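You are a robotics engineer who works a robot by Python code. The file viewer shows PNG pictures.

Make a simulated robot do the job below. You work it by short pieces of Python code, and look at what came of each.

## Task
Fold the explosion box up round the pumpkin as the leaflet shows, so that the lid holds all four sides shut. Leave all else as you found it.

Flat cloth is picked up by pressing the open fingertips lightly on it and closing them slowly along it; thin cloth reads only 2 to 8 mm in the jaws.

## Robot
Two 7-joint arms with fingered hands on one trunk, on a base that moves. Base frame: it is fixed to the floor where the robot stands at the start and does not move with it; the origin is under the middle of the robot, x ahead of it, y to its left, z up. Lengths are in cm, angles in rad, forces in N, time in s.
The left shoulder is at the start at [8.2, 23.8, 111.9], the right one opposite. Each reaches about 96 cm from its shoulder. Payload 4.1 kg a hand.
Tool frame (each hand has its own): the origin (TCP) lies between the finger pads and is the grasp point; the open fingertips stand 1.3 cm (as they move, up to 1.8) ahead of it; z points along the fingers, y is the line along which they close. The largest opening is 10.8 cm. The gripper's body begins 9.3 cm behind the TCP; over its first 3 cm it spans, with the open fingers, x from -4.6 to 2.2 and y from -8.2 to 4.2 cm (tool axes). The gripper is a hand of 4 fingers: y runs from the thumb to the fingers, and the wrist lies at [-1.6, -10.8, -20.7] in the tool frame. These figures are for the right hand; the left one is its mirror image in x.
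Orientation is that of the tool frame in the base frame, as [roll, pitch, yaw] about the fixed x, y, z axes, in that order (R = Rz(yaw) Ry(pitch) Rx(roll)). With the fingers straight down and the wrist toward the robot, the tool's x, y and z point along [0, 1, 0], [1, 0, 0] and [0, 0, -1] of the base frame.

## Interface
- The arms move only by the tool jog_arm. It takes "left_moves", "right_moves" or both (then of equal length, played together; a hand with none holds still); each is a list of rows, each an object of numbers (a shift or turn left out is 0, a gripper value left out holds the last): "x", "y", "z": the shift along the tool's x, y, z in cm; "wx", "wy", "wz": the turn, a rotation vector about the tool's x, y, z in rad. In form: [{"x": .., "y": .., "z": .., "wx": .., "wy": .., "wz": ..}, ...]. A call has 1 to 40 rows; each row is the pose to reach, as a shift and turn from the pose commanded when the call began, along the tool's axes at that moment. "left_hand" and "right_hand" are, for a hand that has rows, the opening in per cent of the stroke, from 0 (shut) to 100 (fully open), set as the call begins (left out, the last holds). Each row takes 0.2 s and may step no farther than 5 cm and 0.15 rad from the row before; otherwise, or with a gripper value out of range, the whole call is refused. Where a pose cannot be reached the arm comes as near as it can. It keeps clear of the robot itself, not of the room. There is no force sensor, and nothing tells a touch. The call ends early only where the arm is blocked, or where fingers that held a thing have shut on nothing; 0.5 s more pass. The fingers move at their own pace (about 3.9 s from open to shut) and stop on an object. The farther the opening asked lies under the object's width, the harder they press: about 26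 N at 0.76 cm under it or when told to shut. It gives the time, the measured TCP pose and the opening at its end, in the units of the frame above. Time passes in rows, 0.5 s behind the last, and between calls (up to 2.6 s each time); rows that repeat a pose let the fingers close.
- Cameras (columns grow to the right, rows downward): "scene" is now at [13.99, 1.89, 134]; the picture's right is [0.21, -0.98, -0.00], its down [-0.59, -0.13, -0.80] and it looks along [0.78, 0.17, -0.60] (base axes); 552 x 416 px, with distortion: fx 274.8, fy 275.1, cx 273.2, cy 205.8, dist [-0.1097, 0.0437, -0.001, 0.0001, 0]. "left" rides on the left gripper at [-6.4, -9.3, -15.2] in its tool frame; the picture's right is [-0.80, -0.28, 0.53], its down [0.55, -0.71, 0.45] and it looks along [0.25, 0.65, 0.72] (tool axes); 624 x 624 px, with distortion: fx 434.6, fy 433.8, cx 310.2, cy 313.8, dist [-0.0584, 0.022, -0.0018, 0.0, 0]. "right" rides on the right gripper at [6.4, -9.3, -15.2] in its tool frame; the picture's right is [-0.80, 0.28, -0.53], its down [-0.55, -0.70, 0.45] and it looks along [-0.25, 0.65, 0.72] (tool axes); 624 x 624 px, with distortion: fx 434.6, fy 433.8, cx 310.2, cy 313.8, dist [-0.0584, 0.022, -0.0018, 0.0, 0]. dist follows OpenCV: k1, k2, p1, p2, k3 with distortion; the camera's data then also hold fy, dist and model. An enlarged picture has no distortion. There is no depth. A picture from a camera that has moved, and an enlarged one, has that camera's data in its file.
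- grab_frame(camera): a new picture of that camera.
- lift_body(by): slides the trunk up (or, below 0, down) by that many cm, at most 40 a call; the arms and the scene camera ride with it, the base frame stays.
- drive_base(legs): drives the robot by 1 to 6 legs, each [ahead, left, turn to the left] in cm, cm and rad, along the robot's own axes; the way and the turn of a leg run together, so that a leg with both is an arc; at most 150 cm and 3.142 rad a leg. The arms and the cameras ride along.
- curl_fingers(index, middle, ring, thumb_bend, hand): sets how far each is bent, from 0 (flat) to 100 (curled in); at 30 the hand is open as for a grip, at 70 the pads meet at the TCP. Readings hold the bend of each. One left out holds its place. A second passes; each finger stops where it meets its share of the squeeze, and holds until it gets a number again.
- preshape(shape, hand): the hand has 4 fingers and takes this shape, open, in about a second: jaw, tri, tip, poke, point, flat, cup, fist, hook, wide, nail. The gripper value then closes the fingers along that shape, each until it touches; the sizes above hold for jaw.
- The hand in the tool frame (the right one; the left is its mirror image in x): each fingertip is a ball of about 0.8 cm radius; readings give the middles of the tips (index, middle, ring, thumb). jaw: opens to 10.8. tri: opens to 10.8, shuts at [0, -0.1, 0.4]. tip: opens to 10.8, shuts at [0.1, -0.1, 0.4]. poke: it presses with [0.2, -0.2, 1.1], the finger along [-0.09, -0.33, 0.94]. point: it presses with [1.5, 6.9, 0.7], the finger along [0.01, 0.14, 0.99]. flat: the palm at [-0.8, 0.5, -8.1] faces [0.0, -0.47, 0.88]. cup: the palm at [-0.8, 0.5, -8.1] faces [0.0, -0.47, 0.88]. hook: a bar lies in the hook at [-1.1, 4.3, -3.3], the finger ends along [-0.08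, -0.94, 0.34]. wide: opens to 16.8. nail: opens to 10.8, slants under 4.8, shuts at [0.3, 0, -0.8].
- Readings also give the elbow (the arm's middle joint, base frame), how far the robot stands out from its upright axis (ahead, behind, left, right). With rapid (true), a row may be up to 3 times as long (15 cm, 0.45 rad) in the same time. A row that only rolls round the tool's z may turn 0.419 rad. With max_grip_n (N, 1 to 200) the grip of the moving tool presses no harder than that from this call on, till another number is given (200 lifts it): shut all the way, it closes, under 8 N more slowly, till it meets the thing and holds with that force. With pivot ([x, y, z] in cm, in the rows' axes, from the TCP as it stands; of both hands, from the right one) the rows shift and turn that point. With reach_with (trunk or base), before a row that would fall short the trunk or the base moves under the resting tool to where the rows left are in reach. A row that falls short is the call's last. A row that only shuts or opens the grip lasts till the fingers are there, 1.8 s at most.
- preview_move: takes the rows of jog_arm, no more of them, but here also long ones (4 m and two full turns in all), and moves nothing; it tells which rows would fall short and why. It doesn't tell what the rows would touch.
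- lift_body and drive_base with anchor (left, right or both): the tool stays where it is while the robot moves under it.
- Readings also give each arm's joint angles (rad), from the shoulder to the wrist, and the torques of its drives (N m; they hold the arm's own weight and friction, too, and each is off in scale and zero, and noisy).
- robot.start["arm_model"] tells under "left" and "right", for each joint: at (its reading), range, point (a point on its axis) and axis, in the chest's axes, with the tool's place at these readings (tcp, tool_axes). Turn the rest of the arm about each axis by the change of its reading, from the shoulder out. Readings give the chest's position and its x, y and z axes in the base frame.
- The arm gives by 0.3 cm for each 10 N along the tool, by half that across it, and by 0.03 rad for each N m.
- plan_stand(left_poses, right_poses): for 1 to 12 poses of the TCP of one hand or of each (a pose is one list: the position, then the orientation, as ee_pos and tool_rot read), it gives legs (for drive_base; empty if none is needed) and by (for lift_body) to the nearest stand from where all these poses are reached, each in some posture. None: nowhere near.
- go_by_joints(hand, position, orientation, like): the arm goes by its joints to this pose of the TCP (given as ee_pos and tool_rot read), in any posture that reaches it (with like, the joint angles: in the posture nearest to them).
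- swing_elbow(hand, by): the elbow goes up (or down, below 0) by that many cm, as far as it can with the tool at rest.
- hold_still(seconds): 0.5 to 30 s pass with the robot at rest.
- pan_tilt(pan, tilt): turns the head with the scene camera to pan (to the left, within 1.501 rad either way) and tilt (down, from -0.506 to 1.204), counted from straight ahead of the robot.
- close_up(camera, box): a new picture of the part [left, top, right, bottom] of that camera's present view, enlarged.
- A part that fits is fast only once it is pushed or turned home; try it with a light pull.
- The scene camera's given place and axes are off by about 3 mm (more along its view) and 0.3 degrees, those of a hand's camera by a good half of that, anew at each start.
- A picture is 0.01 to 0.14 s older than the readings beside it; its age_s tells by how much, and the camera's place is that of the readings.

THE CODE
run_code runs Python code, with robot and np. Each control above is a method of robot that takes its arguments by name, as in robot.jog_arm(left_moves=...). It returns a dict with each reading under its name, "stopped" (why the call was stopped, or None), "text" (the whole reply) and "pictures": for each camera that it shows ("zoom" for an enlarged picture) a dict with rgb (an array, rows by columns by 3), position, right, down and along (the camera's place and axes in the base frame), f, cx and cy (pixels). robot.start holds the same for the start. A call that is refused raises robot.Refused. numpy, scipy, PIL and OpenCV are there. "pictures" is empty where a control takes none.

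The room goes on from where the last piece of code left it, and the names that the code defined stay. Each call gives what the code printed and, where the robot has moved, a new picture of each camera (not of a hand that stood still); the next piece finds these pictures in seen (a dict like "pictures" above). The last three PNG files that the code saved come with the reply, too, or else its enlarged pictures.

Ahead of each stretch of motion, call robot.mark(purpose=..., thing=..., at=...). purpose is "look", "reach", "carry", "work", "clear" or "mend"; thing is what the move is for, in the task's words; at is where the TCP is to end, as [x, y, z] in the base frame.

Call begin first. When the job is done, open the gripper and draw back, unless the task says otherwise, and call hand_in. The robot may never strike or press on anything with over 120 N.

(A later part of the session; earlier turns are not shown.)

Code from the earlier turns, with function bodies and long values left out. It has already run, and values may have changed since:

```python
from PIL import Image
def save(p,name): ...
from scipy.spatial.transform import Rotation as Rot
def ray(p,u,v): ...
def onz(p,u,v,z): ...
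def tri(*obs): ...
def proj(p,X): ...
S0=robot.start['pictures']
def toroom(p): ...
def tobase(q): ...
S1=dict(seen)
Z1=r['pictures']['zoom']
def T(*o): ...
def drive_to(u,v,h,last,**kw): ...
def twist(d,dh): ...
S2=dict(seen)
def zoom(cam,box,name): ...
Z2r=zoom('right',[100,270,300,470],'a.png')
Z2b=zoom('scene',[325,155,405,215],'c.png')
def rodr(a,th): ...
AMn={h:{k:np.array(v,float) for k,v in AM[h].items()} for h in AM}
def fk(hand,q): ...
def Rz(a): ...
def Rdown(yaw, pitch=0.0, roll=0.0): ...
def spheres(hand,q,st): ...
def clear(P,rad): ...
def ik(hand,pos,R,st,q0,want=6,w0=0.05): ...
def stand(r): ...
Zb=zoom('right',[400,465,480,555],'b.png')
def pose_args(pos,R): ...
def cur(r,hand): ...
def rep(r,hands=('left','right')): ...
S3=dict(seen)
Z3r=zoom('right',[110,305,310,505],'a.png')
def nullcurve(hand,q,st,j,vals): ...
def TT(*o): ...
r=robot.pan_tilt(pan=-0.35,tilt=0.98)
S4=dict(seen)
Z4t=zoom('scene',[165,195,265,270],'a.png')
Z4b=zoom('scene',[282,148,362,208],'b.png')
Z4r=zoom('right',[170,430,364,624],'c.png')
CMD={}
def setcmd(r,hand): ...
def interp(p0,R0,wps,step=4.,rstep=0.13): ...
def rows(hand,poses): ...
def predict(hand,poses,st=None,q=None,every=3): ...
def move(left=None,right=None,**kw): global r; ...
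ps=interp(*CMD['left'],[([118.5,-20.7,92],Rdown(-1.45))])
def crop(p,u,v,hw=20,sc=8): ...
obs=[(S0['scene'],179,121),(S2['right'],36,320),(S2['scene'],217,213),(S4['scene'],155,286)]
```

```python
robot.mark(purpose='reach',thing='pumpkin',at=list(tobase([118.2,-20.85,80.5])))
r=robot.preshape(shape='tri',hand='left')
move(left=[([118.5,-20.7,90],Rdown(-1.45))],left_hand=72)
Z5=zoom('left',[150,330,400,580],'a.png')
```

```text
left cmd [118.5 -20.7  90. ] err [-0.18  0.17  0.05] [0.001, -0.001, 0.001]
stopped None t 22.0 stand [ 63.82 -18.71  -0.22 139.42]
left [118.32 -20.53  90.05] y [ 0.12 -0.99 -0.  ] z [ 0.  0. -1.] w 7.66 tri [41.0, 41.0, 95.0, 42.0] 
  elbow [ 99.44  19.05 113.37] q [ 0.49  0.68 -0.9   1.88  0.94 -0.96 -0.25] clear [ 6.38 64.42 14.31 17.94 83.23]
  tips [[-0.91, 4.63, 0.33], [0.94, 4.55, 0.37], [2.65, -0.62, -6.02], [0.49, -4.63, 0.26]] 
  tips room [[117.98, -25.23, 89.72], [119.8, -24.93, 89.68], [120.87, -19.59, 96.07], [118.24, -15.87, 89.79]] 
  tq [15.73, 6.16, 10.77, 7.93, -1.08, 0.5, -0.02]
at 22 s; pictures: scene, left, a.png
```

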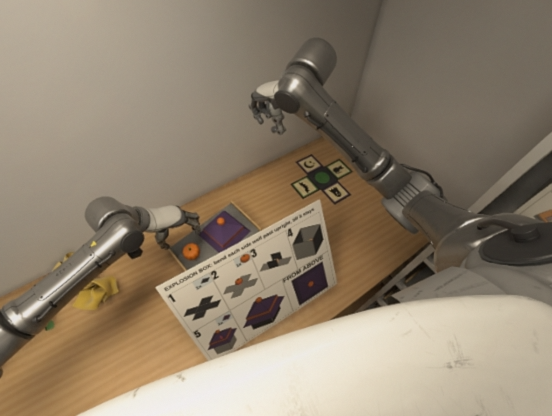

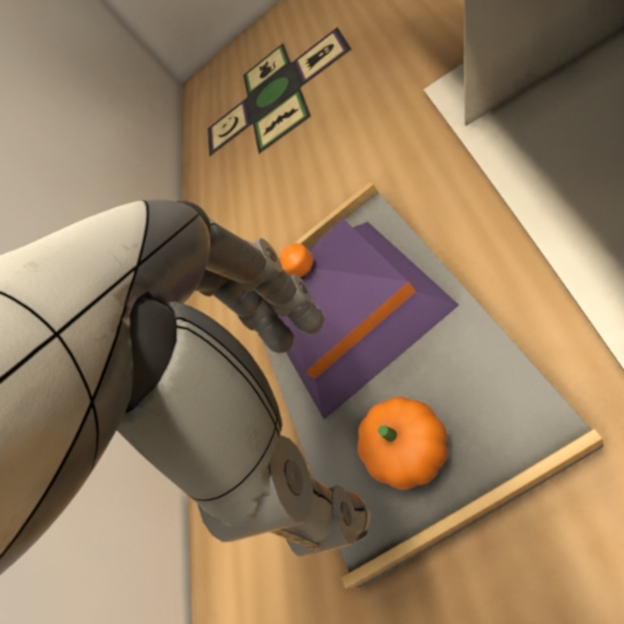

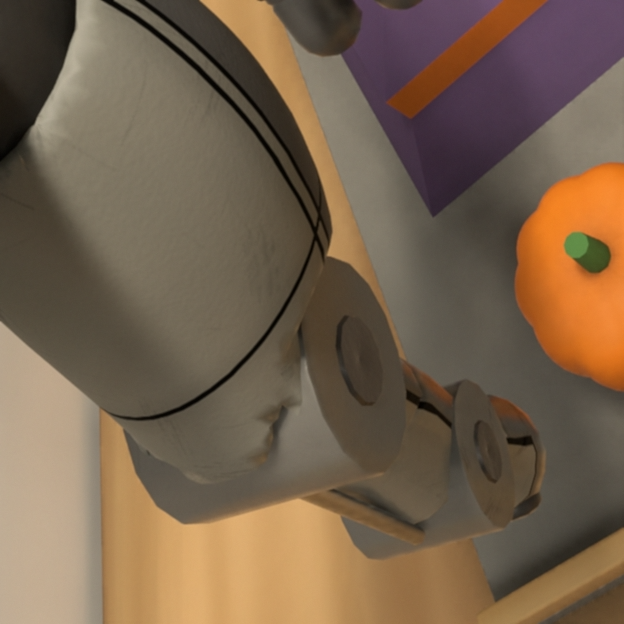

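```python
S5=dict(seen)
Z5p=zoom('left',[330,370,480,520],'a.png')
Z5l=zoom('left',[260,210,470,420],'b.png')
Z5b=zoom('left',[195,10,365,180],'c.png')
L=S5['left']
print('foot',toroom(onz(L,424,91,78)),toroom(onz(L,623,367,78)),toroom(onz(L,467,124,78.3)))
print('wall',toroom(onz(L,181,83,78)),toroom(onz(L,190,620,78)))
```

```text
foot [105. -54.  78.] [105.42 -20.98  78.  ] [103.96 -45.51  78.3 ]
wall [ 139.13 -105.49   78.  ] [138.01 -15.31  78.  ]
at 22 s; pictures: a.png, b.png, c.png
```

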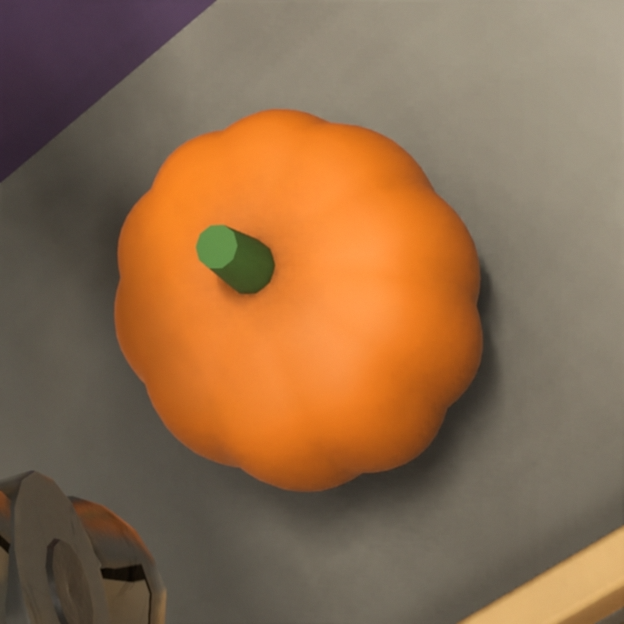

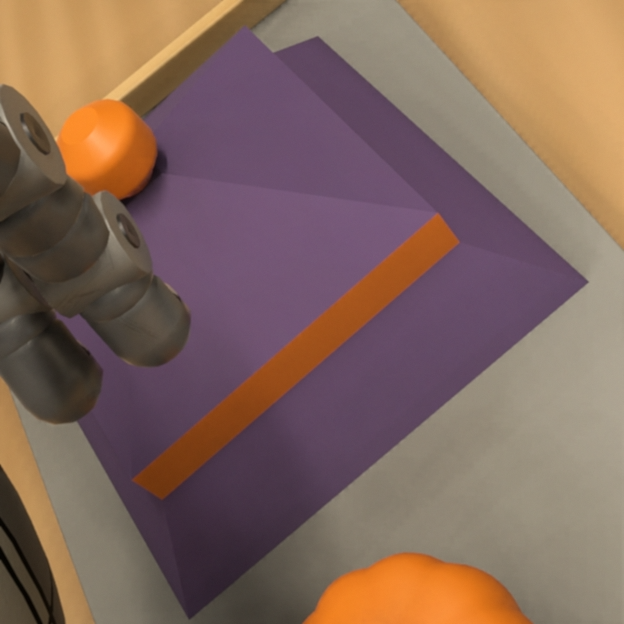

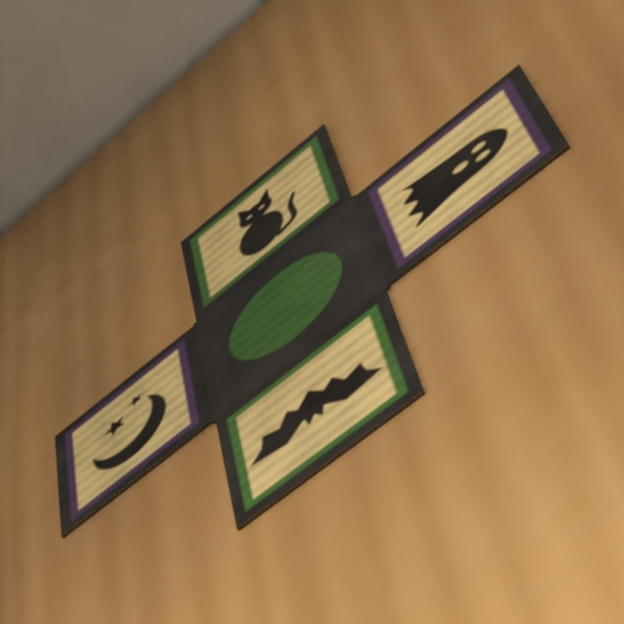

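```python
print('stem top',T((Z5p,217,246),(Z3r,187,107),(Z4t,140,290)))
print('pump',T((Z5p,299,300),(Z3r,165,137),(Z4t,151,312)))
pc=T((Z5p,299,300),(Z3r,165,137),(Z4t,151,312))[0]
print('dia',np.linalg.norm(ray(Z5p,208,458)[1]-ray(Z5p,392,138)[1])*np.linalg.norm(tobase(pc)-Z5p['position']))
print('knob',T((Z5l,106,150),(Z3r,466,321),(Z4t,314,145)),'top',T((Z5l,88,133),(Z3r,479,313),(Z4t,312,136)))
LID={}
for n,o in dict(sFL=((Z5l,189,619),(Z3r,329,167),(Z4t,189,216)),sNL=((Z5l,588,282),(Z3r,152,427)),sNR=((Z5l,317,36),(Z3r,438,611),(Z4t,477,196)),bFL=((Z5l,133,480),(Z3r,376,188),(Z4t,214,185)),bNL=((Z5l,439,213),(Z3r,247,387),(Z4t,323,278)),bNR=((Z5l,246,27),(Z3r,465,531),(Z4t,435,172)),cNL=((Z5l,460,240),(Z3r,238,396),(Z4t,325,287))).items():
    LID[n]=T(*o)[0];print(n,T(*o))
BX=[]
for a,b,c in zip([(90,102),(202,47),(395,78),(488,165),(476,323),(358,391),(143,353),(55,252),(275,208)],[(61,533),(55,436),(181,243),(324,124),(519,66),(568,144),(423,390),(238,525),(286,306)],[(220,127),(335,172),(463,296),(486,382),(398,439),(275,402),(124,260),(108,165),(307,279)]):
    x=T((Z4b,*a),(Z5b,*b),(Z1,*c));BX.append(x[0]);print(x)
```

```text
stem top (array([118.04, -21.01,  83.37]), [0.08, 0.15, 0.22])
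pump (array([118.07, -20.94,  80.49]), [0.08, 0.12, 0.18])
dia 5.318670597988262
knob (array([119.48, -33.17,  86.21]), [0.02, 0.08, 0.09]) top (array([119.58, -33.22,  86.94]), [0.1, 0.1, 0.12])
sFL (array([123.75, -25.41,  78.57]), [0.06, 0.13, 0.17])
sNL (array([111.66, -28.87,  78.77]), [0.01, 0.01])
sNR (array([115.33, -40.95,  78.67]), [0.04, 0.11, 0.14])
bFL (array([122.65, -27.43,  82.15]), [0.05, 0.12, 0.16])
bNL (array([113.7 , -30.06,  82.27]), [0.05, 0.16, 0.2])
bNR (array([116.41, -38.94,  82.16]), [0.02, 0.08, 0.08])
cNL (array([113.72, -30.05,  81.06]), [0.1, 0.09, 0.16])
(array([133.05, -71.63,  78.12]), [0.04, 0.05, 0.09])
(array([133.11, -79.83,  78.05]), [0.04, 0.11, 0.14])
(array([125.  , -88.02,  77.97]), [0.06, 0.1, 0.16])
(array([116.81, -87.96,  78.04]), [0.01, 0.13, 0.12])
(array([108.74, -79.78,  78.04]), [0.05, 0.13, 0.09])
(array([108.72, -71.58,  78.1 ]), [0.04, 0.09, 0.06])
(array([116.83, -63.5 ,  78.12]), [0.04, 0.11, 0.09])
(array([124.92, -63.45,  78.17]), [0.02, 0.1, 0.08])
(array([120.89, -75.69,  78.07]), [0.01, 0.14, 0.13])
at 22 s; pictures: none, as the robot has not moved
```

```python
ZT=77.9;BC=np.array([120.9,-75.72])
print('rim',T((L,342,577),(Z4t,21,286),(S3['right'],167,292)))
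def clear(P,rad):
    a=np.array([86,78.]);b=np.array([101.5,104.6]);d=b-a
    t=np.clip(((P[:,[0,2]]-a)@d)/(d@d),0,1);dl=np.linalg.norm(P[:,[0,2]]-a-t[:,None]*d,axis=1)
    a=np.array([104.5,78.]);d=b-a
    t=np.clip(((P[:,[0,2]]-a)@d)/(d@d),0,1);dl2=np.linalg.norm(P[:,[0,2]]-a-t[:,None]*d,axis=1)
    dv=np.maximum(np.maximum(-54-P[:,1],P[:,1]+11.5),0);dv2=np.maximum(np.maximum(-46-P[:,1],P[:,1]+19.5),0)
    leaf=np.minimum(np.hypot(dl,dv),np.hypot(dl2,dv2))-rad
    du=P[:,0]-77.5;dv=P[:,1]+72.5
    sh=np.where((du<0)&(dv<0),np.maximum(du,dv),np.hypot(np.maximum(du,0),np.maximum(dv,0)))-rad
    return np.array([leaf,sh,138.5-P[:,0]-rad,P[:,2]-78-rad,P[:,1]+105.5-rad])
def swing(hand,q,dz):
    q=np.array(q,float);t0,R0,P0,_=fk(hand,q);rg=AMn[hand]['range']
    for k in range(400):
        t,Rt,P,A=fk(hand,q);J=np.r_[np.cross(A,t-P).T/100,A.T*.3]
        n=np.linalg.svd(J)[2][-1];g=(fk(hand,q+n*.01)[2][3,2]-fk(hand,q-n*.01)[2][3,2])
        if abs(P[3,2]-P0[3,2])>=abs(dz) or abs(g)<.01:break
        e=np.r_[(t0-t)/100,Rot.from_matrix(R0@Rt.T).as_rotvec()*.3]
        q2=q+n*.02*np.sign(g*dz)+np.linalg.pinv(J)@e
        if (q2<rg[:,0]+.05).any() or (q2>rg[:,1]-.05).any():break
        q=q2
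    return q
def sim(hand,q,st,wps,every=50):
    _,_,t,Rt,_=spheres(hand,q,st)
    for w in wps:
        q=predict(hand,interp(t,Rt,[w]),st,q,every);t,Rt=np.array(w[0],float),w[1]
    return q
st=stand(r)
qL=sim('left',r['left_joint angles'],st,[([118.1,-20.95,80.9],Rdown(-1.45)),([118.1,-20.95,103],Rdown(-1.25))])
qR=swing('right',r['right_joint angles'],-10)
for ST2 in [(72,-30,-0.42,131),(74,-31,-0.38,132)]:
    print(ST2)
    for hd,q in (('left',qL),('right',qR)):
        P,rad,t,Rt,el=spheres(hd,q,ST2);print(hd,t,el,clear(P,rad).min(axis=1))
    print('L');sim('left',swing('left',qL,14),ST2,[([120.9,-75.7,88],Rdown(-1.3)),([120.9,-75.7,80.2],Rdown(-1.3)),([120.9,-62,79.2],Rdown(-1.57)),([119.5,-33.2,86.5],Rdown(-1.28))],3)
    print('R');sim('right',qR,ST2,[([105,-78,88],Rdown(0)),([110,-78,78],Rdown(0)),([122,-78,85],Rdown(0)),([131,-78,78],Rdown(0)),([120,-78,85],Rdown(0)),([120,-86,78],Rdown(0.9))])
```

```text
rim (array([124.02, -15.18,  79.96]), [0.1, 0.2, 0.13])
2 [118.1  -20.95  80.9 ] err 0.01 el [ 97.84  15.9  110.59] q [ 0.45  0.58 -0.97  1.62  0.95 -0.81 -0.41] cl [ 4.36 63.83 14.23  8.32]
5 [118.1  -20.95 103.  ] err 0.01 el [101.27  19.57 115.6 ] q [ 0.54  0.72 -0.77  2.14  0.86 -1.22  0.13] cl [12.07 62.86 15.21 30.4 ]
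(72, -30, -0.42, 131)
left [124.76 -42.95  94.57] [116.29   0.1  107.18] [ 7.4  51.52  7.58 21.98 60.93]
right [122.61 -75.03 103.99] [ 89.63 -66.37 100.8 ] [ 7.92  4.34 14.18 15.8  23.39]
L
2 [123.47 -53.86  92.38] err 0.01 el [124.42  -8.93 116.71] q [ 0.98  0.69 -1.36  1.94  0.73 -0.88  0.62] cl [10.9  43.02  7.08 19.79]
5 [122.19 -64.78  90.19] err 0.01 el [122.46 -19.86 114.32] q [ 1.04  0.4  -1.37  1.64  0.7  -0.89  0.68] cl [ 9.23 36.03  9.04 17.6 ]
8 [120.9 -75.7  88. ] err 0.01 el [117.35 -31.14 114.14] q [ 1.12  0.08 -1.38  1.21  0.74 -0.82  0.66] cl [ 8.72 31.48 12.26 15.41]
1 [120.9 -75.7  80.2] err 0.01 el [113.8  -32.67 110.95] q [ 1.04 -0.02 -1.44  0.97  0.72 -0.66  0.59] cl [ 5.86 31.48 12.26  7.62]
2 [120.9  -65.42  79.45] err 0.01 el [119.65 -22.08 110.78] q [ 0.98  0.29 -1.5   1.38  0.75 -0.63  0.46] cl [ 8.48 36.21 11.02  6.86]
3 [120.9 -62.   79.2] err 0.01 el [120.96 -19.01 111.45] q [ 0.97  0.38 -1.53  1.48  0.78 -0.6   0.4 ] cl [ 9.07 38.45 10.49  6.61]
2 [120.38 -51.2   81.94] err 0.01 el [121.23  -7.23 111.11] q [ 0.82  0.65 -1.45  1.84  0.55 -0.72  0.58] cl [ 7.09 42.87 10.27  9.35]
5 [119.85 -40.4   84.67] err 0.01 el [119.06   3.65 113.15] q [ 0.68  0.91 -1.39  2.11  0.42 -0.77  0.68] cl [ 6.   48.89 12.44 12.08]
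7 [119.5 -33.2  86.5] err 0.01 el [116.42  10.42 116.07] q [ 0.57  1.1  -1.35  2.25  0.36 -0.75  0.74] cl [ 5.25 53.09 13.72 13.91]
R
5 [105. -78.  88.] err 0.01 el [ 69.95 -61.37  93.26] q [ 0.03  0.14  0.1   2.16  0.41 -1.59 -0.34] cl [13.83  1.16 31.7   8.26]
2 [110. -78.  78.] err 0.01 el [ 71.96 -59.99  93.18] q [ 0.06  0.09  0.05  1.82  0.35 -1.29 -0.42] cl [ 9.79  3.34 26.71  5.42]
3 [122. -78.  85.] err 0.01 el [ 82.98 -63.13  96.38] q [ 0.36  0.07  0.02  1.64  0.29 -1.37 -0.3 ] cl [ 7.47  3.85 14.71 11.38]
2 [131. -78.  78.] err 0.01 el [ 89.98 -64.15 100.29] q [ 0.56  0.06 -0.01  1.12  0.29 -1.04 -0.32] cl [5.79 5.81 5.71 5.42]
3 [120. -78.  85.] err 0.01 el [ 81.41 -62.8   95.72] q [ 0.31  0.08  0.03  1.7   0.29 -1.4  -0.31] cl [ 7.95  3.46 16.7  10.72]
6 [120. -86.  78.] err 0.0 el [ 86.98 -75.85 104.37] q [ 0.61  0.39 -0.04  0.99  1.03 -1.45 -1.35] cl [18.09 -1.81 14.42  5.43]
(74, -31, -0.38, 132)
left [127.24 -41.83  95.57] [117.05   0.85 108.18] [ 8.75 53.02  5.42 22.98 62.1 ]
right [126.37 -73.97 104.99] [ 93.07 -66.64 101.8 ] [ 6.94  5.38 10.35 16.8  23.82]
L
2 [125.12 -53.12  93.05] err 0.01 el [125.31  -8.17 117.13] q [ 0.97  0.68 -1.36  1.96  0.71 -0.89  0.63] cl [12.45 44.51  6.19 20.46]
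5 [123.01 -64.41  90.52] err 0.01 el [123.34 -19.5  114.34] q [ 1.02  0.37 -1.38  1.66  0.66 -0.91  0.69] cl [ 9.98 36.8   8.16 17.94]
8 [120.9 -75.7  88. ] err 0.01 el [118.09 -31.09 113.98] q [ 1.09  0.04 -1.39  1.23  0.69 -0.83  0.68] cl [ 8.81 31.48 12.26 15.41]
1 [120.9 -75.7  80.2] err 0.01 el [114.5  -32.57 110.92] q [ 1.01 -0.05 -1.46  0.99  0.67 -0.66  0.62] cl [ 6.48 31.48 12.26  7.62]
2 [120.9  -65.42  79.45] err 0.01 el [120.29 -22.07 110.77] q [ 0.96  0.26 -1.52  1.39  0.7  -0.63  0.49] cl [ 9.2  36.21 11.02  6.86]
3 [120.9 -62.   79.2] err 0.01 el [121.62 -19.01 111.45] q [ 0.95  0.34 -1.55  1.48  0.73 -0.6   0.43] cl [ 9.1  38.45  9.88  6.61]
2 [120.38 -51.2   81.94] err 0.01 el [121.73  -7.25 111.05] q [ 0.81  0.62 -1.48  1.85  0.51 -0.73  0.59] cl [ 7.09 42.87  9.77  9.35]
5 [119.85 -40.4   84.67] err 0.01 el [119.43   3.65 113.04] q [ 0.67  0.88 -1.43  2.12  0.38 -0.78  0.69] cl [ 6.   48.89 12.07 12.08]
7 [119.5 -33.2  86.5] err 0.01 el [116.7   10.44 115.94] q [ 0.57  1.06 -1.38  2.25  0.31 -0.75  0.74] cl [ 5.26 53.   13.72 13.91]
R
6 [105. -78.  88.] err 0.01 el [ 69.83 -60.92  94.01] q [-0.07  0.13  0.13  2.22  0.42 -1.57 -0.35] cl [13.86  1.43 31.7   9.01]
2 [110. -78.  78.] err 0.01 el [ 72.15 -59.56  93.83] q [-0.03  0.08  0.08  1.88  0.36 -1.28 -0.44] cl [ 9.65  3.66 26.71  5.42]
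3 [122. -78.  85.] err 0.01 el [ 83.27 -62.81  96.12] q [ 0.27  0.07  0.05  1.73  0.28 -1.38 -0.31] cl [ 7.06  4.28 14.71 11.12]
2 [131. -78.  78.] err 0.01 el [ 90.09 -63.88  99.22] q [ 0.46  0.06  0.02  1.24  0.27 -1.07 -0.33] cl [5.19 5.97 5.71 5.42]
3 [120. -78.  85.] err 0.01 el [ 81.67 -62.47  95.59] q [ 0.23  0.07  0.06  1.79  0.28 -1.4  -0.32] cl [ 7.57  3.86 16.7  10.59]
6 [120. -86.  78.] err 0.0 el [ 86.37 -76.36 102.95] q [ 0.49  0.41 -0.    1.14  1.03 -1.47 -1.31] cl [18.25 -1.78 14.42  5.42]
at 22 s; pictures: none, as the robot has not moved
```

```python
print(T((L,594,429),(S3['right'],69,378)),T((L,342,577),(S3['right'],167,292)),T((L,342,577),(Z2r,123,63)))
for z in (79.5,79.9): print(toroom(onz(L,342,577,z)),toroom(onz(L,594,429,z)))
```

```text
(array([108.56, -18.03,  80.06]), [0.02, 0.02]) (array([123.99, -15.08,  80.  ]), [0.05, 0.05]) (array([123.27, -14.93,  81.54]), [0.04, 0.04])
[124.32 -15.15  79.5 ] [108.5  -18.15  79.5 ]
[124.11 -15.1   79.9 ] [108.53 -18.05  79.9 ]
at 22 s; pictures: none, as the robot has not moved
```

```python
robot.mark(purpose='reach',thing='pumpkin',at=list(tobase([118.05,-21.05,81])))
setcmd(r,'left')
move(left=[([118.05,-21.05,84],Rdown(-1.45),3),([118.05,-21.05,81],Rdown(-1.45),1.5)],left_hand=62)
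move(left=[CMD['left']],left_hand=0,max_grip_n=12)
```

```text
left cmd [118.05 -21.05  81.  ] err [ 0.13 -0.26  0.  ] [0.003, -0.001, 0.001]
stopped None t 24.1 stand [ 63.75 -18.42  -0.22 139.44]
left [118.18 -21.31  81.  ] y [ 0.12 -0.99 -0.  ] z [ 0.  0. -1.] w 6.71 tri [45.0, 45.0, 95.0, 46.0] 
  elbow [ 97.89  16.   110.72] q [ 0.46  0.57 -0.97  1.63  0.93 -0.81 -0.39] clear [ 4.15 63.6  14.32  8.92 82.69]
  tips [[-0.87, 4.04, 0.36], [0.99, 4.11, 0.49], [2.65, -0.62, -6.02], [0.41, -4.16, 0.25]] 
  tips room [[117.8, -25.42, 80.63], [119.66, -25.27, 80.5], [120.73, -20.39, 87.02], [118.08, -17.13, 80.76]] 
  tq [15.51, 4.68, 9.73, 8.01, -0.94, 0.34, -0.07]
left cmd [118.05 -21.05  81.  ] err [ 0.13 -0.26 -0.01] [0.003, -0.001, 0.001]
stopped None t 26.0 stand [ 63.75 -18.42  -0.22 139.43]
left [118.18 -21.31  80.99] y [ 0.12 -0.99 -0.  ] z [ 0.  0. -1.] w 4.13 tri [55.0, 56.0, 98.0, 55.0] 
  elbow [ 97.81  16.   110.42] q [ 0.46  0.57 -0.97  1.63  0.93 -0.81 -0.39] clear [ 4.15 63.6  14.32  8.91 82.69]
  tips [[-0.94, 2.78, 0.42], [1.05, 2.68, 0.37], [2.75, -0.66, -6.48], [0.32, -3.07, 0.32]] 
  tips room [[117.58, -24.18, 80.56], [119.54, -23.84, 80.61], [120.82, -20.34, 87.47], [118.12, -18.22, 80.68]] 
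  tq [15.6, 4.29, 9.66, 7.88, -0.94, 0.37, -0.07]
at 26 s; pictures: scene, left
```

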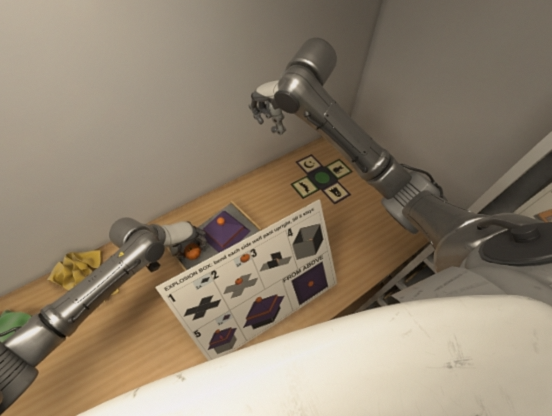

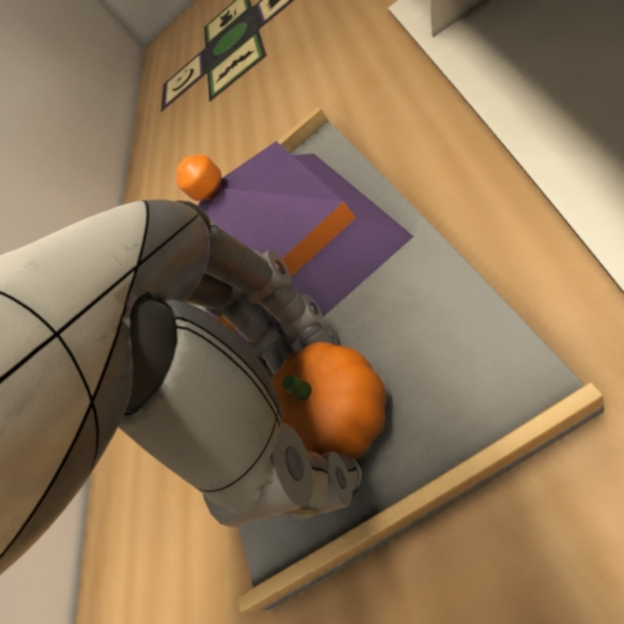

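```python
S6=dict(seen);tq0=r['left_joint torques']
robot.mark(purpose='carry',thing='pumpkin',at=list(tobase([120.9,-75.7,80.5])))
move(left=[([118.05,-21.05,84],Rdown(-1.45),1.5),([116,-23,102],Rdown(-1.2))])
r=robot.swing_elbow(hand='left',by=15);rep(r,['left'])
r=robot.swing_elbow(hand='right',by=-7);rep(r,['right'])
Z6=zoom('left',[250,320,410,480],'a.png')
```

```text
left cmd [116. -23. 102.] err [ 0.29 -0.14 -0.08] [0.002, -0.0, -0.003]
stopped None t 28.1 stand [ 63.77 -18.41  -0.22 139.43]
left [116.29 -23.14 101.92] y [ 0.36 -0.93 -0.  ] z [ 0.  0. -1.] w 4.16 tri [55.0, 56.0, 100.0, 55.0] 
  elbow [100.25  17.61 113.34] q [ 0.51  0.64 -0.8   2.17  0.73 -1.27  0.22] clear [10.48 59.58 17.43 28.33 81.17]
  tips [[-0.94, 2.78, 0.42], [0.88, 2.67, 0.38], [2.67, -0.56, -7.19], [0.32, -3.07, 0.32]] 
  tips room [[116.41, -26.07, 101.49], [118.07, -25.32, 101.54], [118.57, -21.67, 109.11], [115.48, -20.16, 101.61]] 
  tq [16.07, 4.2, 9.92, 7.26, -1.2, 0.49, -0.1]
stopped None t 29.4 stand [ 63.79 -18.41  -0.22 139.42]
left [116.28 -23.16 101.91] y [ 0.36 -0.93 -0.  ] z [-0.  0. -1.] w 4.16 tri [55.0, 56.0, 100.0, 55.0] 
  elbow [108.78  21.13 127.63] q [ 0.92  0.93 -1.37  2.18  0.68 -0.85  0.66] clear [10.39 59.49 17.49 29.8  81.1 ]
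  tips [[-0.94, 2.78, 0.42], [0.88, 2.67, 0.38], [2.67, -0.56, -7.19], [0.32, -3.07, 0.32]] 
  tips room [[116.4, -26.09, 101.48], [118.06, -25.34, 101.52], [118.58, -21.72, 109.11], [115.48, -20.18, 101.6]] 
  tq [18.11, 7.01, 11.98, 5.67, -1.42, 0.41, -0.12]
stopped None t 30.6 stand [ 63.87 -18.45  -0.22 139.34]
right [122.63 -52.49 111.9 ] y [0.98 0.2  0.  ] z [ 0.    0.01 -1.  ] w 3.28 nail [66.0, 93.0, 95.0, 30.0] 
  elbow [ 87.71 -52.56 109.13] q [ 0.56  0.17 -0.04  1.95  0.37 -1.8  -0.03] clear [ 6.06 15.53 14.   24.25 42.7 ]
  tips [[0.15, 2.32, -0.79], [-0.96, -0.45, -4.97], [-2.78, -0.81, -5.97], [0.07, -2.52, -0.92]] 
  tips room [[124.87, -51.89, 112.7], [122.37, -53.56, 116.86], [122.37, -55.42, 117.85], [120.15, -52.93, 112.81]] 
  tq [20.4, 3.56, 1.26, 8.68, -0.44, 1.11, 0.25]
at 31 s; pictures: scene, left, a.png
```

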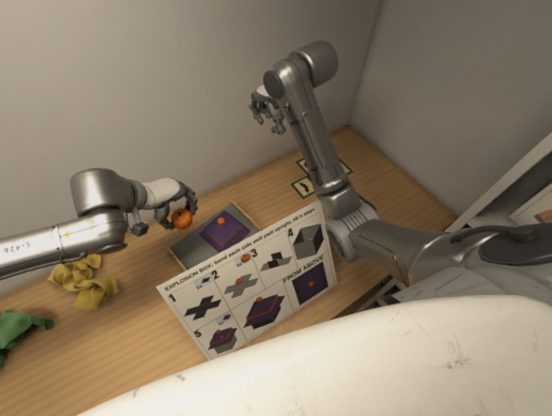

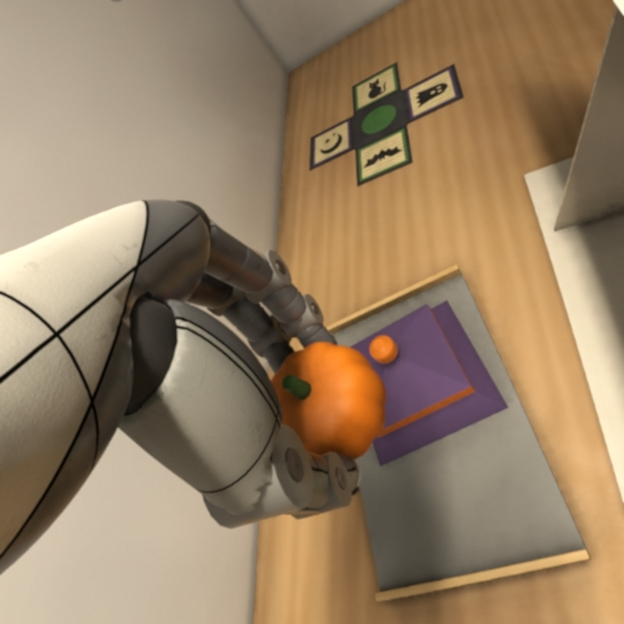

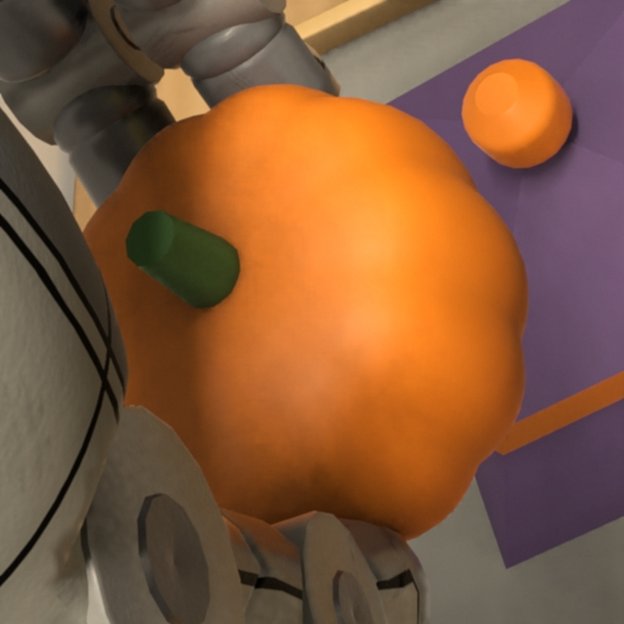

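```python
S7=dict(seen)
qL=np.array(r['left_joint angles']);qR=np.array(r['right_joint angles'])
for ST2 in [(75,-27.5,-0.42,130),(78,-26,-0.45,130),(77,-28,-0.4,130)]:
    print(ST2)
    for hd,q in (('left',qL),('right',qR)):
        P,rad,t,Rt,el=spheres(hd,q,ST2);print(hd,t,el,clear(P,rad).min(axis=1))
    print('L');sim('left',qL,ST2,[([120.9,-75.7,88],Rdown(-1.3)),([120.9,-75.7,80.2],Rdown(-1.3)),([120.9,-62,79.2],Rdown(-1.57))])
    print('R');sim('right',qR,ST2,[([105,-78,88],Rdown(0)),([110,-78,78],Rdown(0)),([122,-78,85],Rdown(0)),([131,-78,78],Rdown(0)),([120,-78,85],Rdown(0)),([120,-86,78],Rdown(0.9))])
```

```text
(75, -27.5, -0.42, 130)
left [125.29 -42.32  92.94] [126.63   2.41 118.42] [12.7  51.74  4.87 20.36 61.61]
right [125.69 -72.37 103.03] [ 91.75 -65.56  99.91] [ 6.06  6.79 11.13 14.91 25.85]
L
8 [120.9 -75.7  88. ] err 0.01 el [119.   -31.02 113.78] q [ 1.15  0.02 -1.39  1.18  0.72 -0.84  0.71] cl [ 8.95 31.48 12.26 15.41]
1 [120.9 -75.7  80.2] err 0.01 el [115.35 -32.31 110.54] q [ 1.06 -0.08 -1.46  0.95  0.7  -0.68  0.65] cl [ 6.81 31.48 12.26  7.62]
3 [120.9 -62.   79.2] err 0.01 el [123.37 -18.66 110.41] q [ 0.99  0.33 -1.54  1.49  0.72 -0.64  0.5 ] cl [ 9.2  38.45  8.13  6.61]
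R
6 [105. -78.  88.] err 0.01 el [ 69.88 -61.69  92.88] q [-0.01  0.23  0.14  2.2   0.52 -1.59 -0.31] cl [14.09  0.72 31.7   7.88]
2 [110. -78.  78.] err 0.01 el [ 72.25 -59.75  92.41] q [ 0.02  0.17  0.07  1.88  0.44 -1.31 -0.42] cl [ 9.63  3.39 26.71  5.42]
3 [122. -78.  85.] err 0.01 el [ 83.42 -63.05  95.11] q [ 0.32  0.15  0.02  1.72  0.37 -1.41 -0.29] cl [ 7.03  4.15 14.71 10.11]
2 [131. -78.  78.] err 0.01 el [ 90.28 -63.42  98.22] q [ 0.5   0.12 -0.02  1.24  0.35 -1.1  -0.33] cl [4.44 7.41 5.71 5.42]
3 [120. -78.  85.] err 0.01 el [ 81.81 -62.79  94.55] q [ 0.27  0.16  0.03  1.78  0.38 -1.43 -0.3 ] cl [ 7.54  3.63 16.7   9.55]
6 [120. -86.  78.] err 0.0 el [ 87.26 -75.14 103.19] q [ 0.56  0.46 -0.04  1.06  1.09 -1.49 -1.35] cl [16.61 -0.29 14.42  5.42]
(78, -26, -0.45, 130)
left [127.83 -42.32  92.94] [130.5    2.35 118.42] [15.42 53.93  1.   20.36 61.57]
right [127.32 -72.37 103.03] [ 93.6  -64.55  99.91] [ 4.45  8.94  9.55 14.91 26.17]
L
8 [120.9 -75.7  88. ] err 0.01 el [121.29 -31.   113.14] q [ 1.13  0.   -1.39  1.21  0.67 -0.88  0.78] cl [ 9.29 31.48 10.21 15.41]
1 [120.9 -75.7  80.2] err 0.01 el [117.7  -31.96 109.96] q [ 1.05 -0.09 -1.46  0.97  0.63 -0.71  0.73] cl [ 8.14 31.48 12.26  7.62]
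3 [120.9 -62.   79.2] err 0.01 el [125.99 -18.6  109.5 ] q [ 0.96  0.31 -1.54  1.52  0.63 -0.68  0.59] cl [ 9.41 38.45  5.51  6.61]
R
6 [105. -78.  88.] err 0.01 el [ 70.82 -60.32  93.02] q [-0.03  0.25  0.18  2.21  0.58 -1.6  -0.36] cl [13.37  1.68 31.7   8.02]
2 [110. -78.  78.] err 0.01 el [ 73.36 -58.28  92.43] q [-0.    0.18  0.1   1.89  0.48 -1.33 -0.47] cl [ 8.76  4.58 26.71  5.42]
3 [122. -78.  85.] err 0.01 el [ 84.32 -61.79  94.8 ] q [ 0.29  0.16  0.04  1.75  0.4  -1.43 -0.33] cl [ 5.61  5.7  14.71  9.8 ]
2 [131. -78.  78.] err 0.01 el [ 91.   -62.17  97.53] q [ 0.47  0.12 -0.01  1.29  0.37 -1.13 -0.37] cl [2.85 9.16 5.71 5.42]
3 [120. -78.  85.] err 0.01 el [ 82.72 -61.51  94.3 ] q [ 0.25  0.17  0.05  1.81  0.41 -1.45 -0.34] cl [ 6.25  5.17 16.7   9.3 ]
6 [120. -86.  78.] err 0.0 el [ 88.   -74.11 102.88] q [ 0.54  0.47 -0.03  1.09  1.09 -1.52 -1.37] cl [15.14  1.35 14.42  5.43]
(77, -28, -0.4, 130)
left [127.58 -41.81  92.94] [128.02   2.94 118.42] [14.78 53.52  3.48 20.36 62.14]
right [128.58 -71.84 103.03] [ 94.51 -65.72  99.91] [ 5.28  7.95  8.21 14.91 26.06]
L
8 [120.9 -75.7  88. ] err 0.01 el [120.4  -30.96 113.17] q [ 1.13 -0.   -1.4   1.22  0.68 -0.87  0.75] cl [ 9.14 31.48 11.1  15.41]
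1 [120.9 -75.7  80.2] err 0.01 el [116.9  -32.   109.94] q [ 1.05 -0.09 -1.47  1.    0.65 -0.71  0.7 ] cl [ 7.42 31.48 12.26  7.62]
3 [120.9 -62.   79.2] err 0.01 el [124.7  -18.57 109.85] q [ 0.98  0.31 -1.56  1.52  0.67 -0.66  0.54] cl [ 9.29 38.45  6.8   6.61]
R
7 [105. -78.  88.] err 0.01 el [ 70.22 -61.3   92.79] q [-0.08  0.23  0.18  2.26  0.54 -1.6  -0.33] cl [13.84  0.99 31.7   7.79]
2 [110. -78.  78.] err 0.01 el [ 72.67 -59.24  92.22] q [-0.04  0.16  0.1   1.94  0.45 -1.33 -0.44] cl [ 9.28  3.83 26.71  5.42]
3 [122. -78.  85.] err 0.01 el [ 83.92 -62.78  94.28] q [ 0.26  0.15  0.05  1.8   0.37 -1.44 -0.3 ] cl [ 6.3   4.65 14.71  9.28]
2 [131. -78.  78.] err 0.01 el [ 90.51 -63.13  96.79] q [ 0.43  0.12  0.01  1.35  0.34 -1.15 -0.33] cl [3.69 7.92 5.71 5.42]
3 [120. -78.  85.] err 0.01 el [ 82.3  -62.49  93.82] q [ 0.21  0.16  0.06  1.86  0.38 -1.46 -0.31] cl [ 6.95  4.1  16.7   8.82]
6 [120. -86.  78.] err 0.0 el [ 86.85 -75.39 101.57] q [ 0.47  0.48 -0.    1.19  1.09 -1.52 -1.31] cl [16.39 -0.16 14.42  5.42]
at 31 s; pictures: none, as the robot has not moved
```

```python
d,dh=drive_to(74.0,-26.8,-0.41,r);tw=twist(d,dh);print(tw,dh)
r=robot.drive_base(legs=[[float(tw[0]),float(tw[1]),float(dh)]]);rep(r);print(r['text'][:100])
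```

```text
[12.76 -4.66] -0.187
stopped None t 32.7 stand [ 74.51 -26.92  -0.41 139.47]
left [125.14 -41.37 102.08] y [ 0.18 -0.98 -0.  ] z [ 0.  0. -1.] w 4.16 tri [55.0, 56.0, 100.0, 55.0] 
  elbow [125.77   3.74 127.84] q [ 0.92  0.93 -1.37  2.18  0.68 -0.85  0.65] clear [16.63 52.15  5.65 29.87 62.73]
  tips [[-0.94, 2.78, 0.42], [0.88, 2.67, 0.38], [2.67, -0.56, -7.19], [0.32, -3.07, 0.32]] 
  tips room [[124.71, -44.27, 101.65], [126.48, -43.84, 101.69], [127.67, -40.37, 109.27], [124.92, -38.29, 101.77]] 
  tq [17.46, 6.86, 11.77, 5.66, -1.54, 0.29, -0.03]
right [125.81 -71.62 111.86] y [1.   0.01 0.  ] z [ 0.  0. -1.] w 3.28 nail [66.0, 93.0, 95.0, 30.0] 
  elbow [ 91.4  -65.11 109.43] q [ 0.56  0.17 -0.05  1.95  0.37 -1.81 -0.02] clear [ 8.46  7.18 11.26 24.39 26.87]
  tips [[0.15, 2.32, -0.79], [-0.96, -0.45, -4.97], [-2.78, -0.81, -5.97], [0.07, -2.52, -0.92]] 
  tips room [[128.12, -71.45, 112.65], [125.36, -72.59, 116.83], [125.01, -74.42, 117.83], [123.28, -71.58, 112.78]] 
  tq [20.2, 3.33, 1.47, 8.9, -0.46, 1.28, 0.21]
t: 32.7
left_ee_pos: [125.85, 39.17, 102.08]
left_tool_rot: [-3.139, -0.001, 0.797]
left_width: 4.16
at 33 s; pictures: scene, right, left
```

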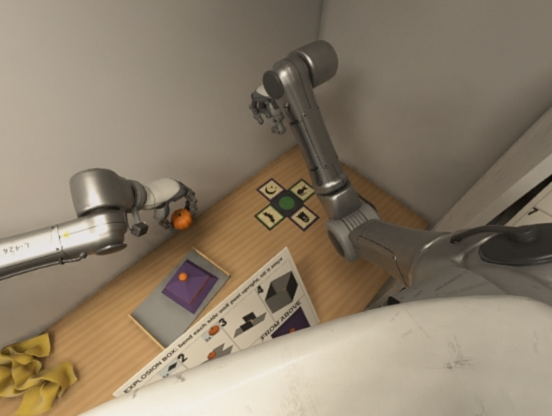

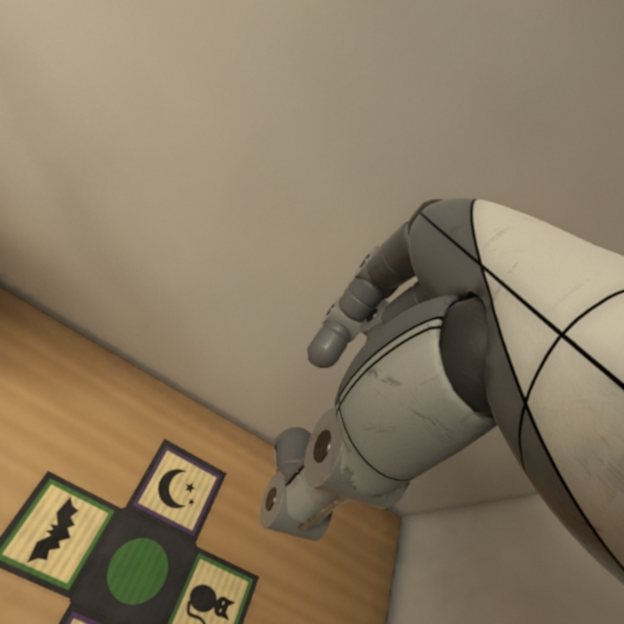

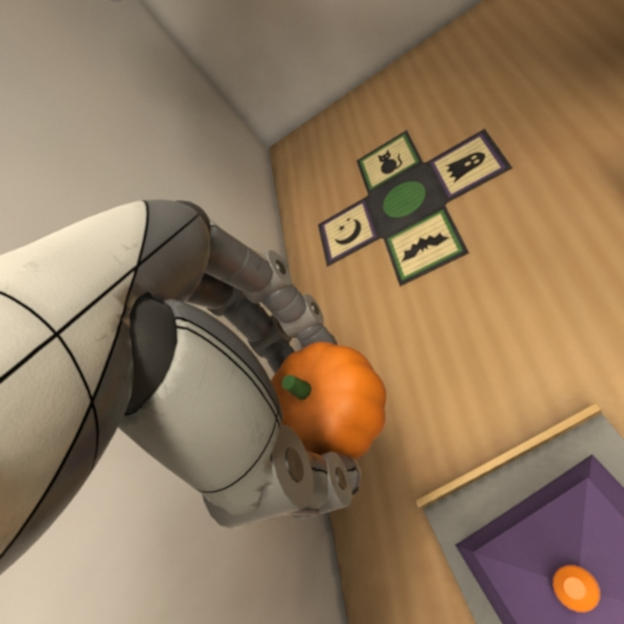

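```python
S8=dict(seen)
Z8r=zoom('right',[0,364,260,624],'a.png');Z8l=zoom('left',[310,105,520,315],'b.png');Z8s=zoom('scene',[245,172,330,236],'c.png')
print(T((S8['right'],138,570),(S8['left'],404.5,199),(S8['scene'],287,203)))
pz=zoom('left',[250,320,410,480],'d.png');pl,Rl=cur(r,'left')
for uv,z in (((150,237),2.38),((205,270),1.3),((303,316),-0.5)): print((toroom(onz(pz,*uv,pl[2]+z))-pl)@Rl)
r=robot.lift_body(by=-8.5);setcmd(r,'left');setcmd(r,'right');rep(r)
wl=[([122,-58,91],Rdown(-1.42),3.5),([120.95,-75.8,83.5],Rdown(-1.45),3.5)]
wr=[([107,-76,88],Rdown(-0.1))]
predict('left',interp(*CMD['left'],wl));predict('right',interp(*CMD['right'],wr))
import os;os.remove('d.png')
```

```text
(array([120.77, -75.63,  78.07]), [0.08, 0.14, 0.17])
[-0.28 -0.22 -2.38]
[-0.24 -0.17 -1.3 ]
[-0.38 -0.18  0.5 ]
stopped None t 34.3 stand [ 74.64 -26.96  -0.41 130.86]
left [125.02 -41.33  93.43] y [ 0.18 -0.98 -0.  ] z [ 0.  0. -1.] w 4.16 tri [55.0, 56.0, 100.0, 55.0] 
  elbow [125.79   3.7  119.15] q [ 0.93  0.93 -1.37  2.18  0.68 -0.85  0.66] clear [12.6  52.16  5.49 21.35 62.67]
  tips [[-0.94, 2.78, 0.42], [0.88, 2.67, 0.38], [2.67, -0.56, -7.19], [0.32, -3.07, 0.32]] 
  tips room [[124.58, -44.23, 93.0], [126.35, -43.8, 93.04], [127.54, -40.33, 100.62], [124.79, -38.25, 93.12]] 
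  tq [17.55, 6.1, 11.48, 5.13, -1.56, 0.41, -0.11]
right [125.79 -71.54 103.54] y [1.   0.01 0.  ] z [ 0.  0. -1.] w 3.28 nail [66.0, 93.0, 95.0, 30.0] 
  elbow [ 91.41 -64.93 100.77] q [ 0.56  0.17 -0.04  1.95  0.37 -1.81 -0.02] clear [ 5.8   7.18 11.14 15.82 26.73]
  tips [[0.15, 2.32, -0.79], [-0.96, -0.45, -4.97], [-2.78, -0.81, -5.97], [0.07, -2.52, -0.92]] 
  tips room [[128.11, -71.37, 104.33], [125.34, -72.51, 108.51], [125.0, -74.33, 109.51], [123.27, -71.49, 104.46]] 
  tq [20.6, 2.45, 0.87, 7.63, -0.65, 1.37, 0.1]
2 [123.21 -51.33  91.97] err 0.01 el [126.7   -6.59 116.01] q [ 0.99  0.66 -1.39  1.98  0.67 -0.9   0.69] cl [10.63 44.41  4.8  19.39]
5 [121.83 -60.97  89.75] err 0.01 el [125.12 -16.22 114.35] q [ 1.04  0.4  -1.41  1.71  0.69 -0.88  0.67] cl [ 9.15 38.15  6.38 17.16]
8 [121.3  -69.87  86.  ] err 0.01 el [121.13 -25.4  113.56] q [ 1.1   0.15 -1.44  1.32  0.77 -0.76  0.57] cl [ 8.97 34.38 10.37 13.41]
10 [120.95 -75.8   83.5 ] err 0.01 el [116.19 -32.41 114.03] q [ 1.15 -0.07 -1.47  0.95  0.93 -0.64  0.41] cl [ 9.24 32.84 11.38 10.91]
2 [117.74 -73.45  96.88] err 0.01 el [ 82.96 -63.43  96.15] q [ 0.32  0.19 -0.01  2.09  0.36 -1.73 -0.08] cl [ 7.97  3.58 19.03 11.15]
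5 [109.68 -75.36  90.22] err 0.01 el [ 73.77 -60.74  93.67] q [ 0.07  0.19  0.05  2.17  0.37 -1.6  -0.17] cl [10.12  3.94 27.14  8.67]
6 [107. -76.  88.] err 0.01 el [ 70.84 -59.65  93.35] q [-0.01  0.19  0.07  2.18  0.38 -1.54 -0.21] cl [11.01  3.55 29.85  8.35]
at 34 s; pictures: scene, right, left, a.png, b.png, c.png
```

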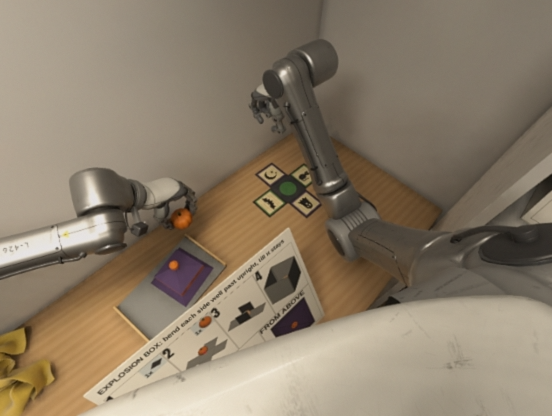

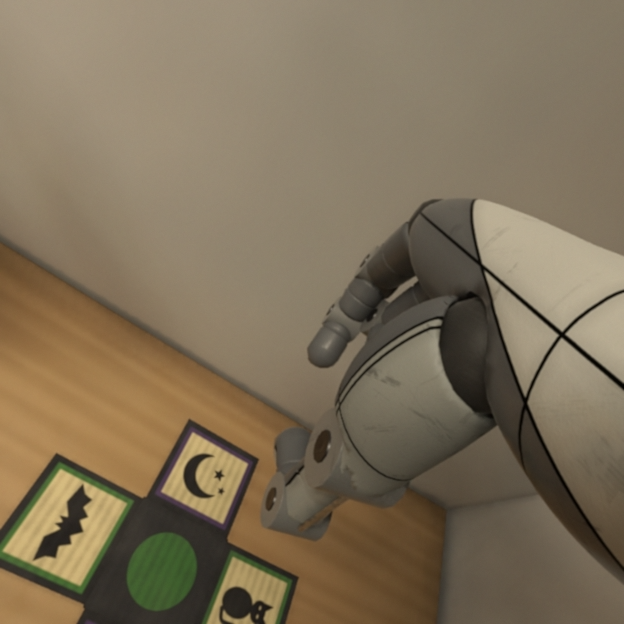

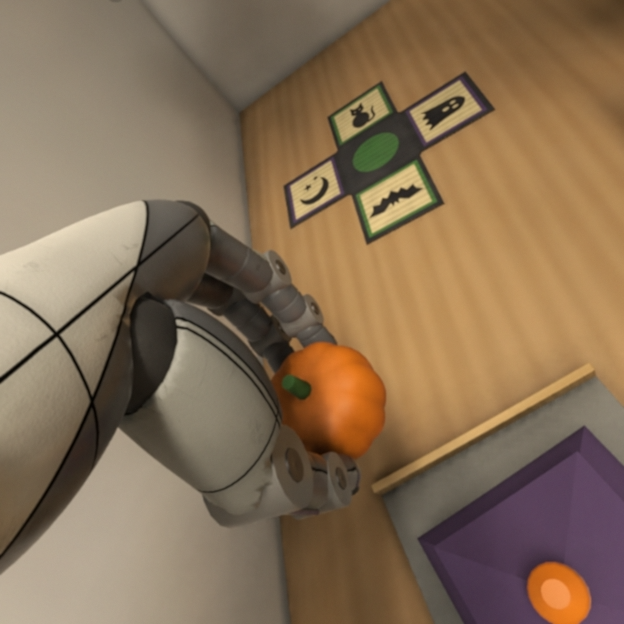

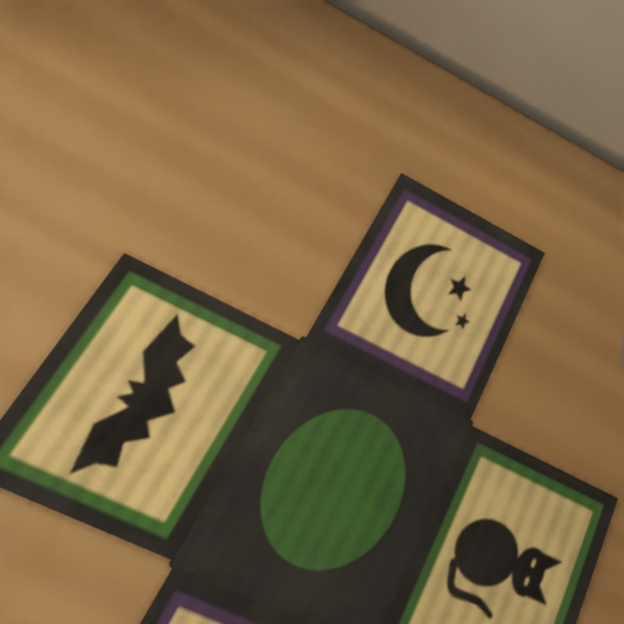

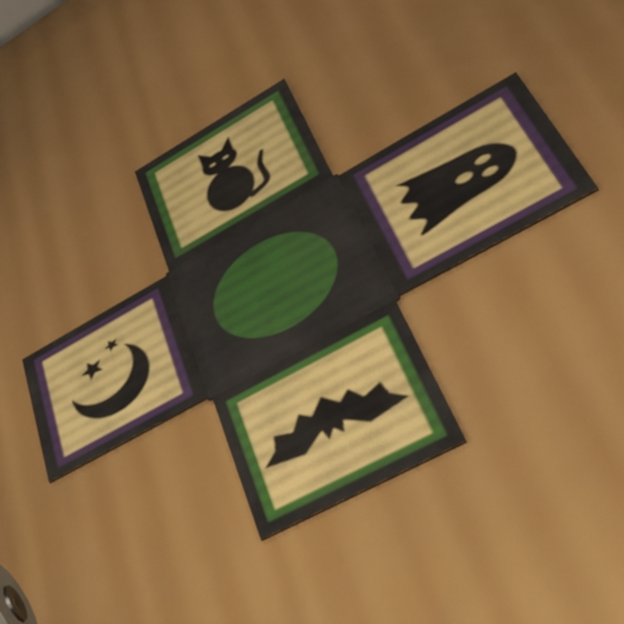

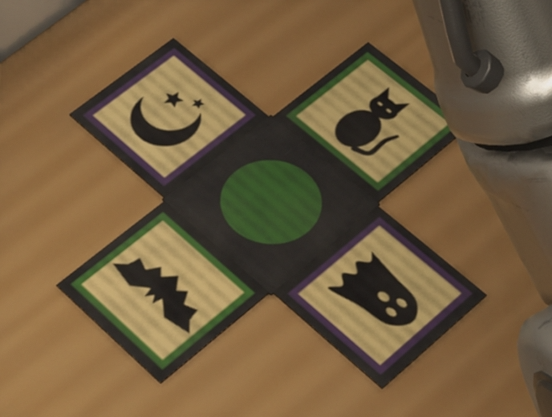

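```python
wl=[([122,-58,91],Rdown(-1.42),3.5),([121.15,-75.84,82.5],Rdown(-1.45),3.5)]
wr=[([107.5,-76,86],Rdown(-0.1))]
move(left=wl,right=wr)
```

```text
left cmd [121.15 -75.84  82.5 ] err [ 0.09 -0.12 -0.18] [-0.002, -0.002, 0.003]
right cmd [107.5 -76.   86. ] err [ 0.15 -0.17 -0.05] [0.004, 0.001, -0.001]
stopped None t 37.7 stand [ 74.5  -27.19  -0.41 130.97]
left [121.24 -75.96  82.32] y [ 0.12 -0.99  0.  ] z [ 0. -0. -1.] w 4.16 tri [55.0, 56.0, 100.0, 55.0] 
  elbow [115.89 -32.83 114.55] q [ 1.17 -0.07 -1.54  0.93  0.96 -0.58  0.45] clear [ 9.37 32.91 11.31 10.35 28.  ]
  tips [[-0.94, 2.78, 0.42], [0.88, 2.67, 0.38], [2.67, -0.56, -7.19], [0.32, -3.07, 0.32]] 
  tips room [[120.65, -78.84, 81.91], [122.44, -78.51, 81.95], [123.8, -75.06, 89.51], [121.17, -72.88, 81.99]] 
  tq [21.92, -0.36, 9.68, 3.29, -1.19, 0.49, -0.11]
right [107.65 -76.17  85.95] y [ 0.99 -0.1  -0.  ] z [-0.  0. -1.] w 3.29 nail [66.0, 93.0, 95.0, 30.0] 
  elbow [ 68.86 -61.21  93.79] q [-0.03  0.25  0.    2.13  0.39 -1.45 -0.15] clear [11.2   2.02 29.29  8.88 23.01]
  tips [[0.15, 2.32, -0.79], [-0.96, -0.45, -4.97], [-2.78, -0.81, -5.97], [0.07, -2.52, -0.92]] 
  tips room [[109.98, -76.25, 86.74], [107.11, -77.1, 90.92], [106.57, -78.88, 91.91], [105.15, -75.85, 86.87]] 
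  tq [8.83, 3.75, 1.63, 10.06, -0.53, 1.18, 0.22]
at 38 s; pictures: scene, right, left
```

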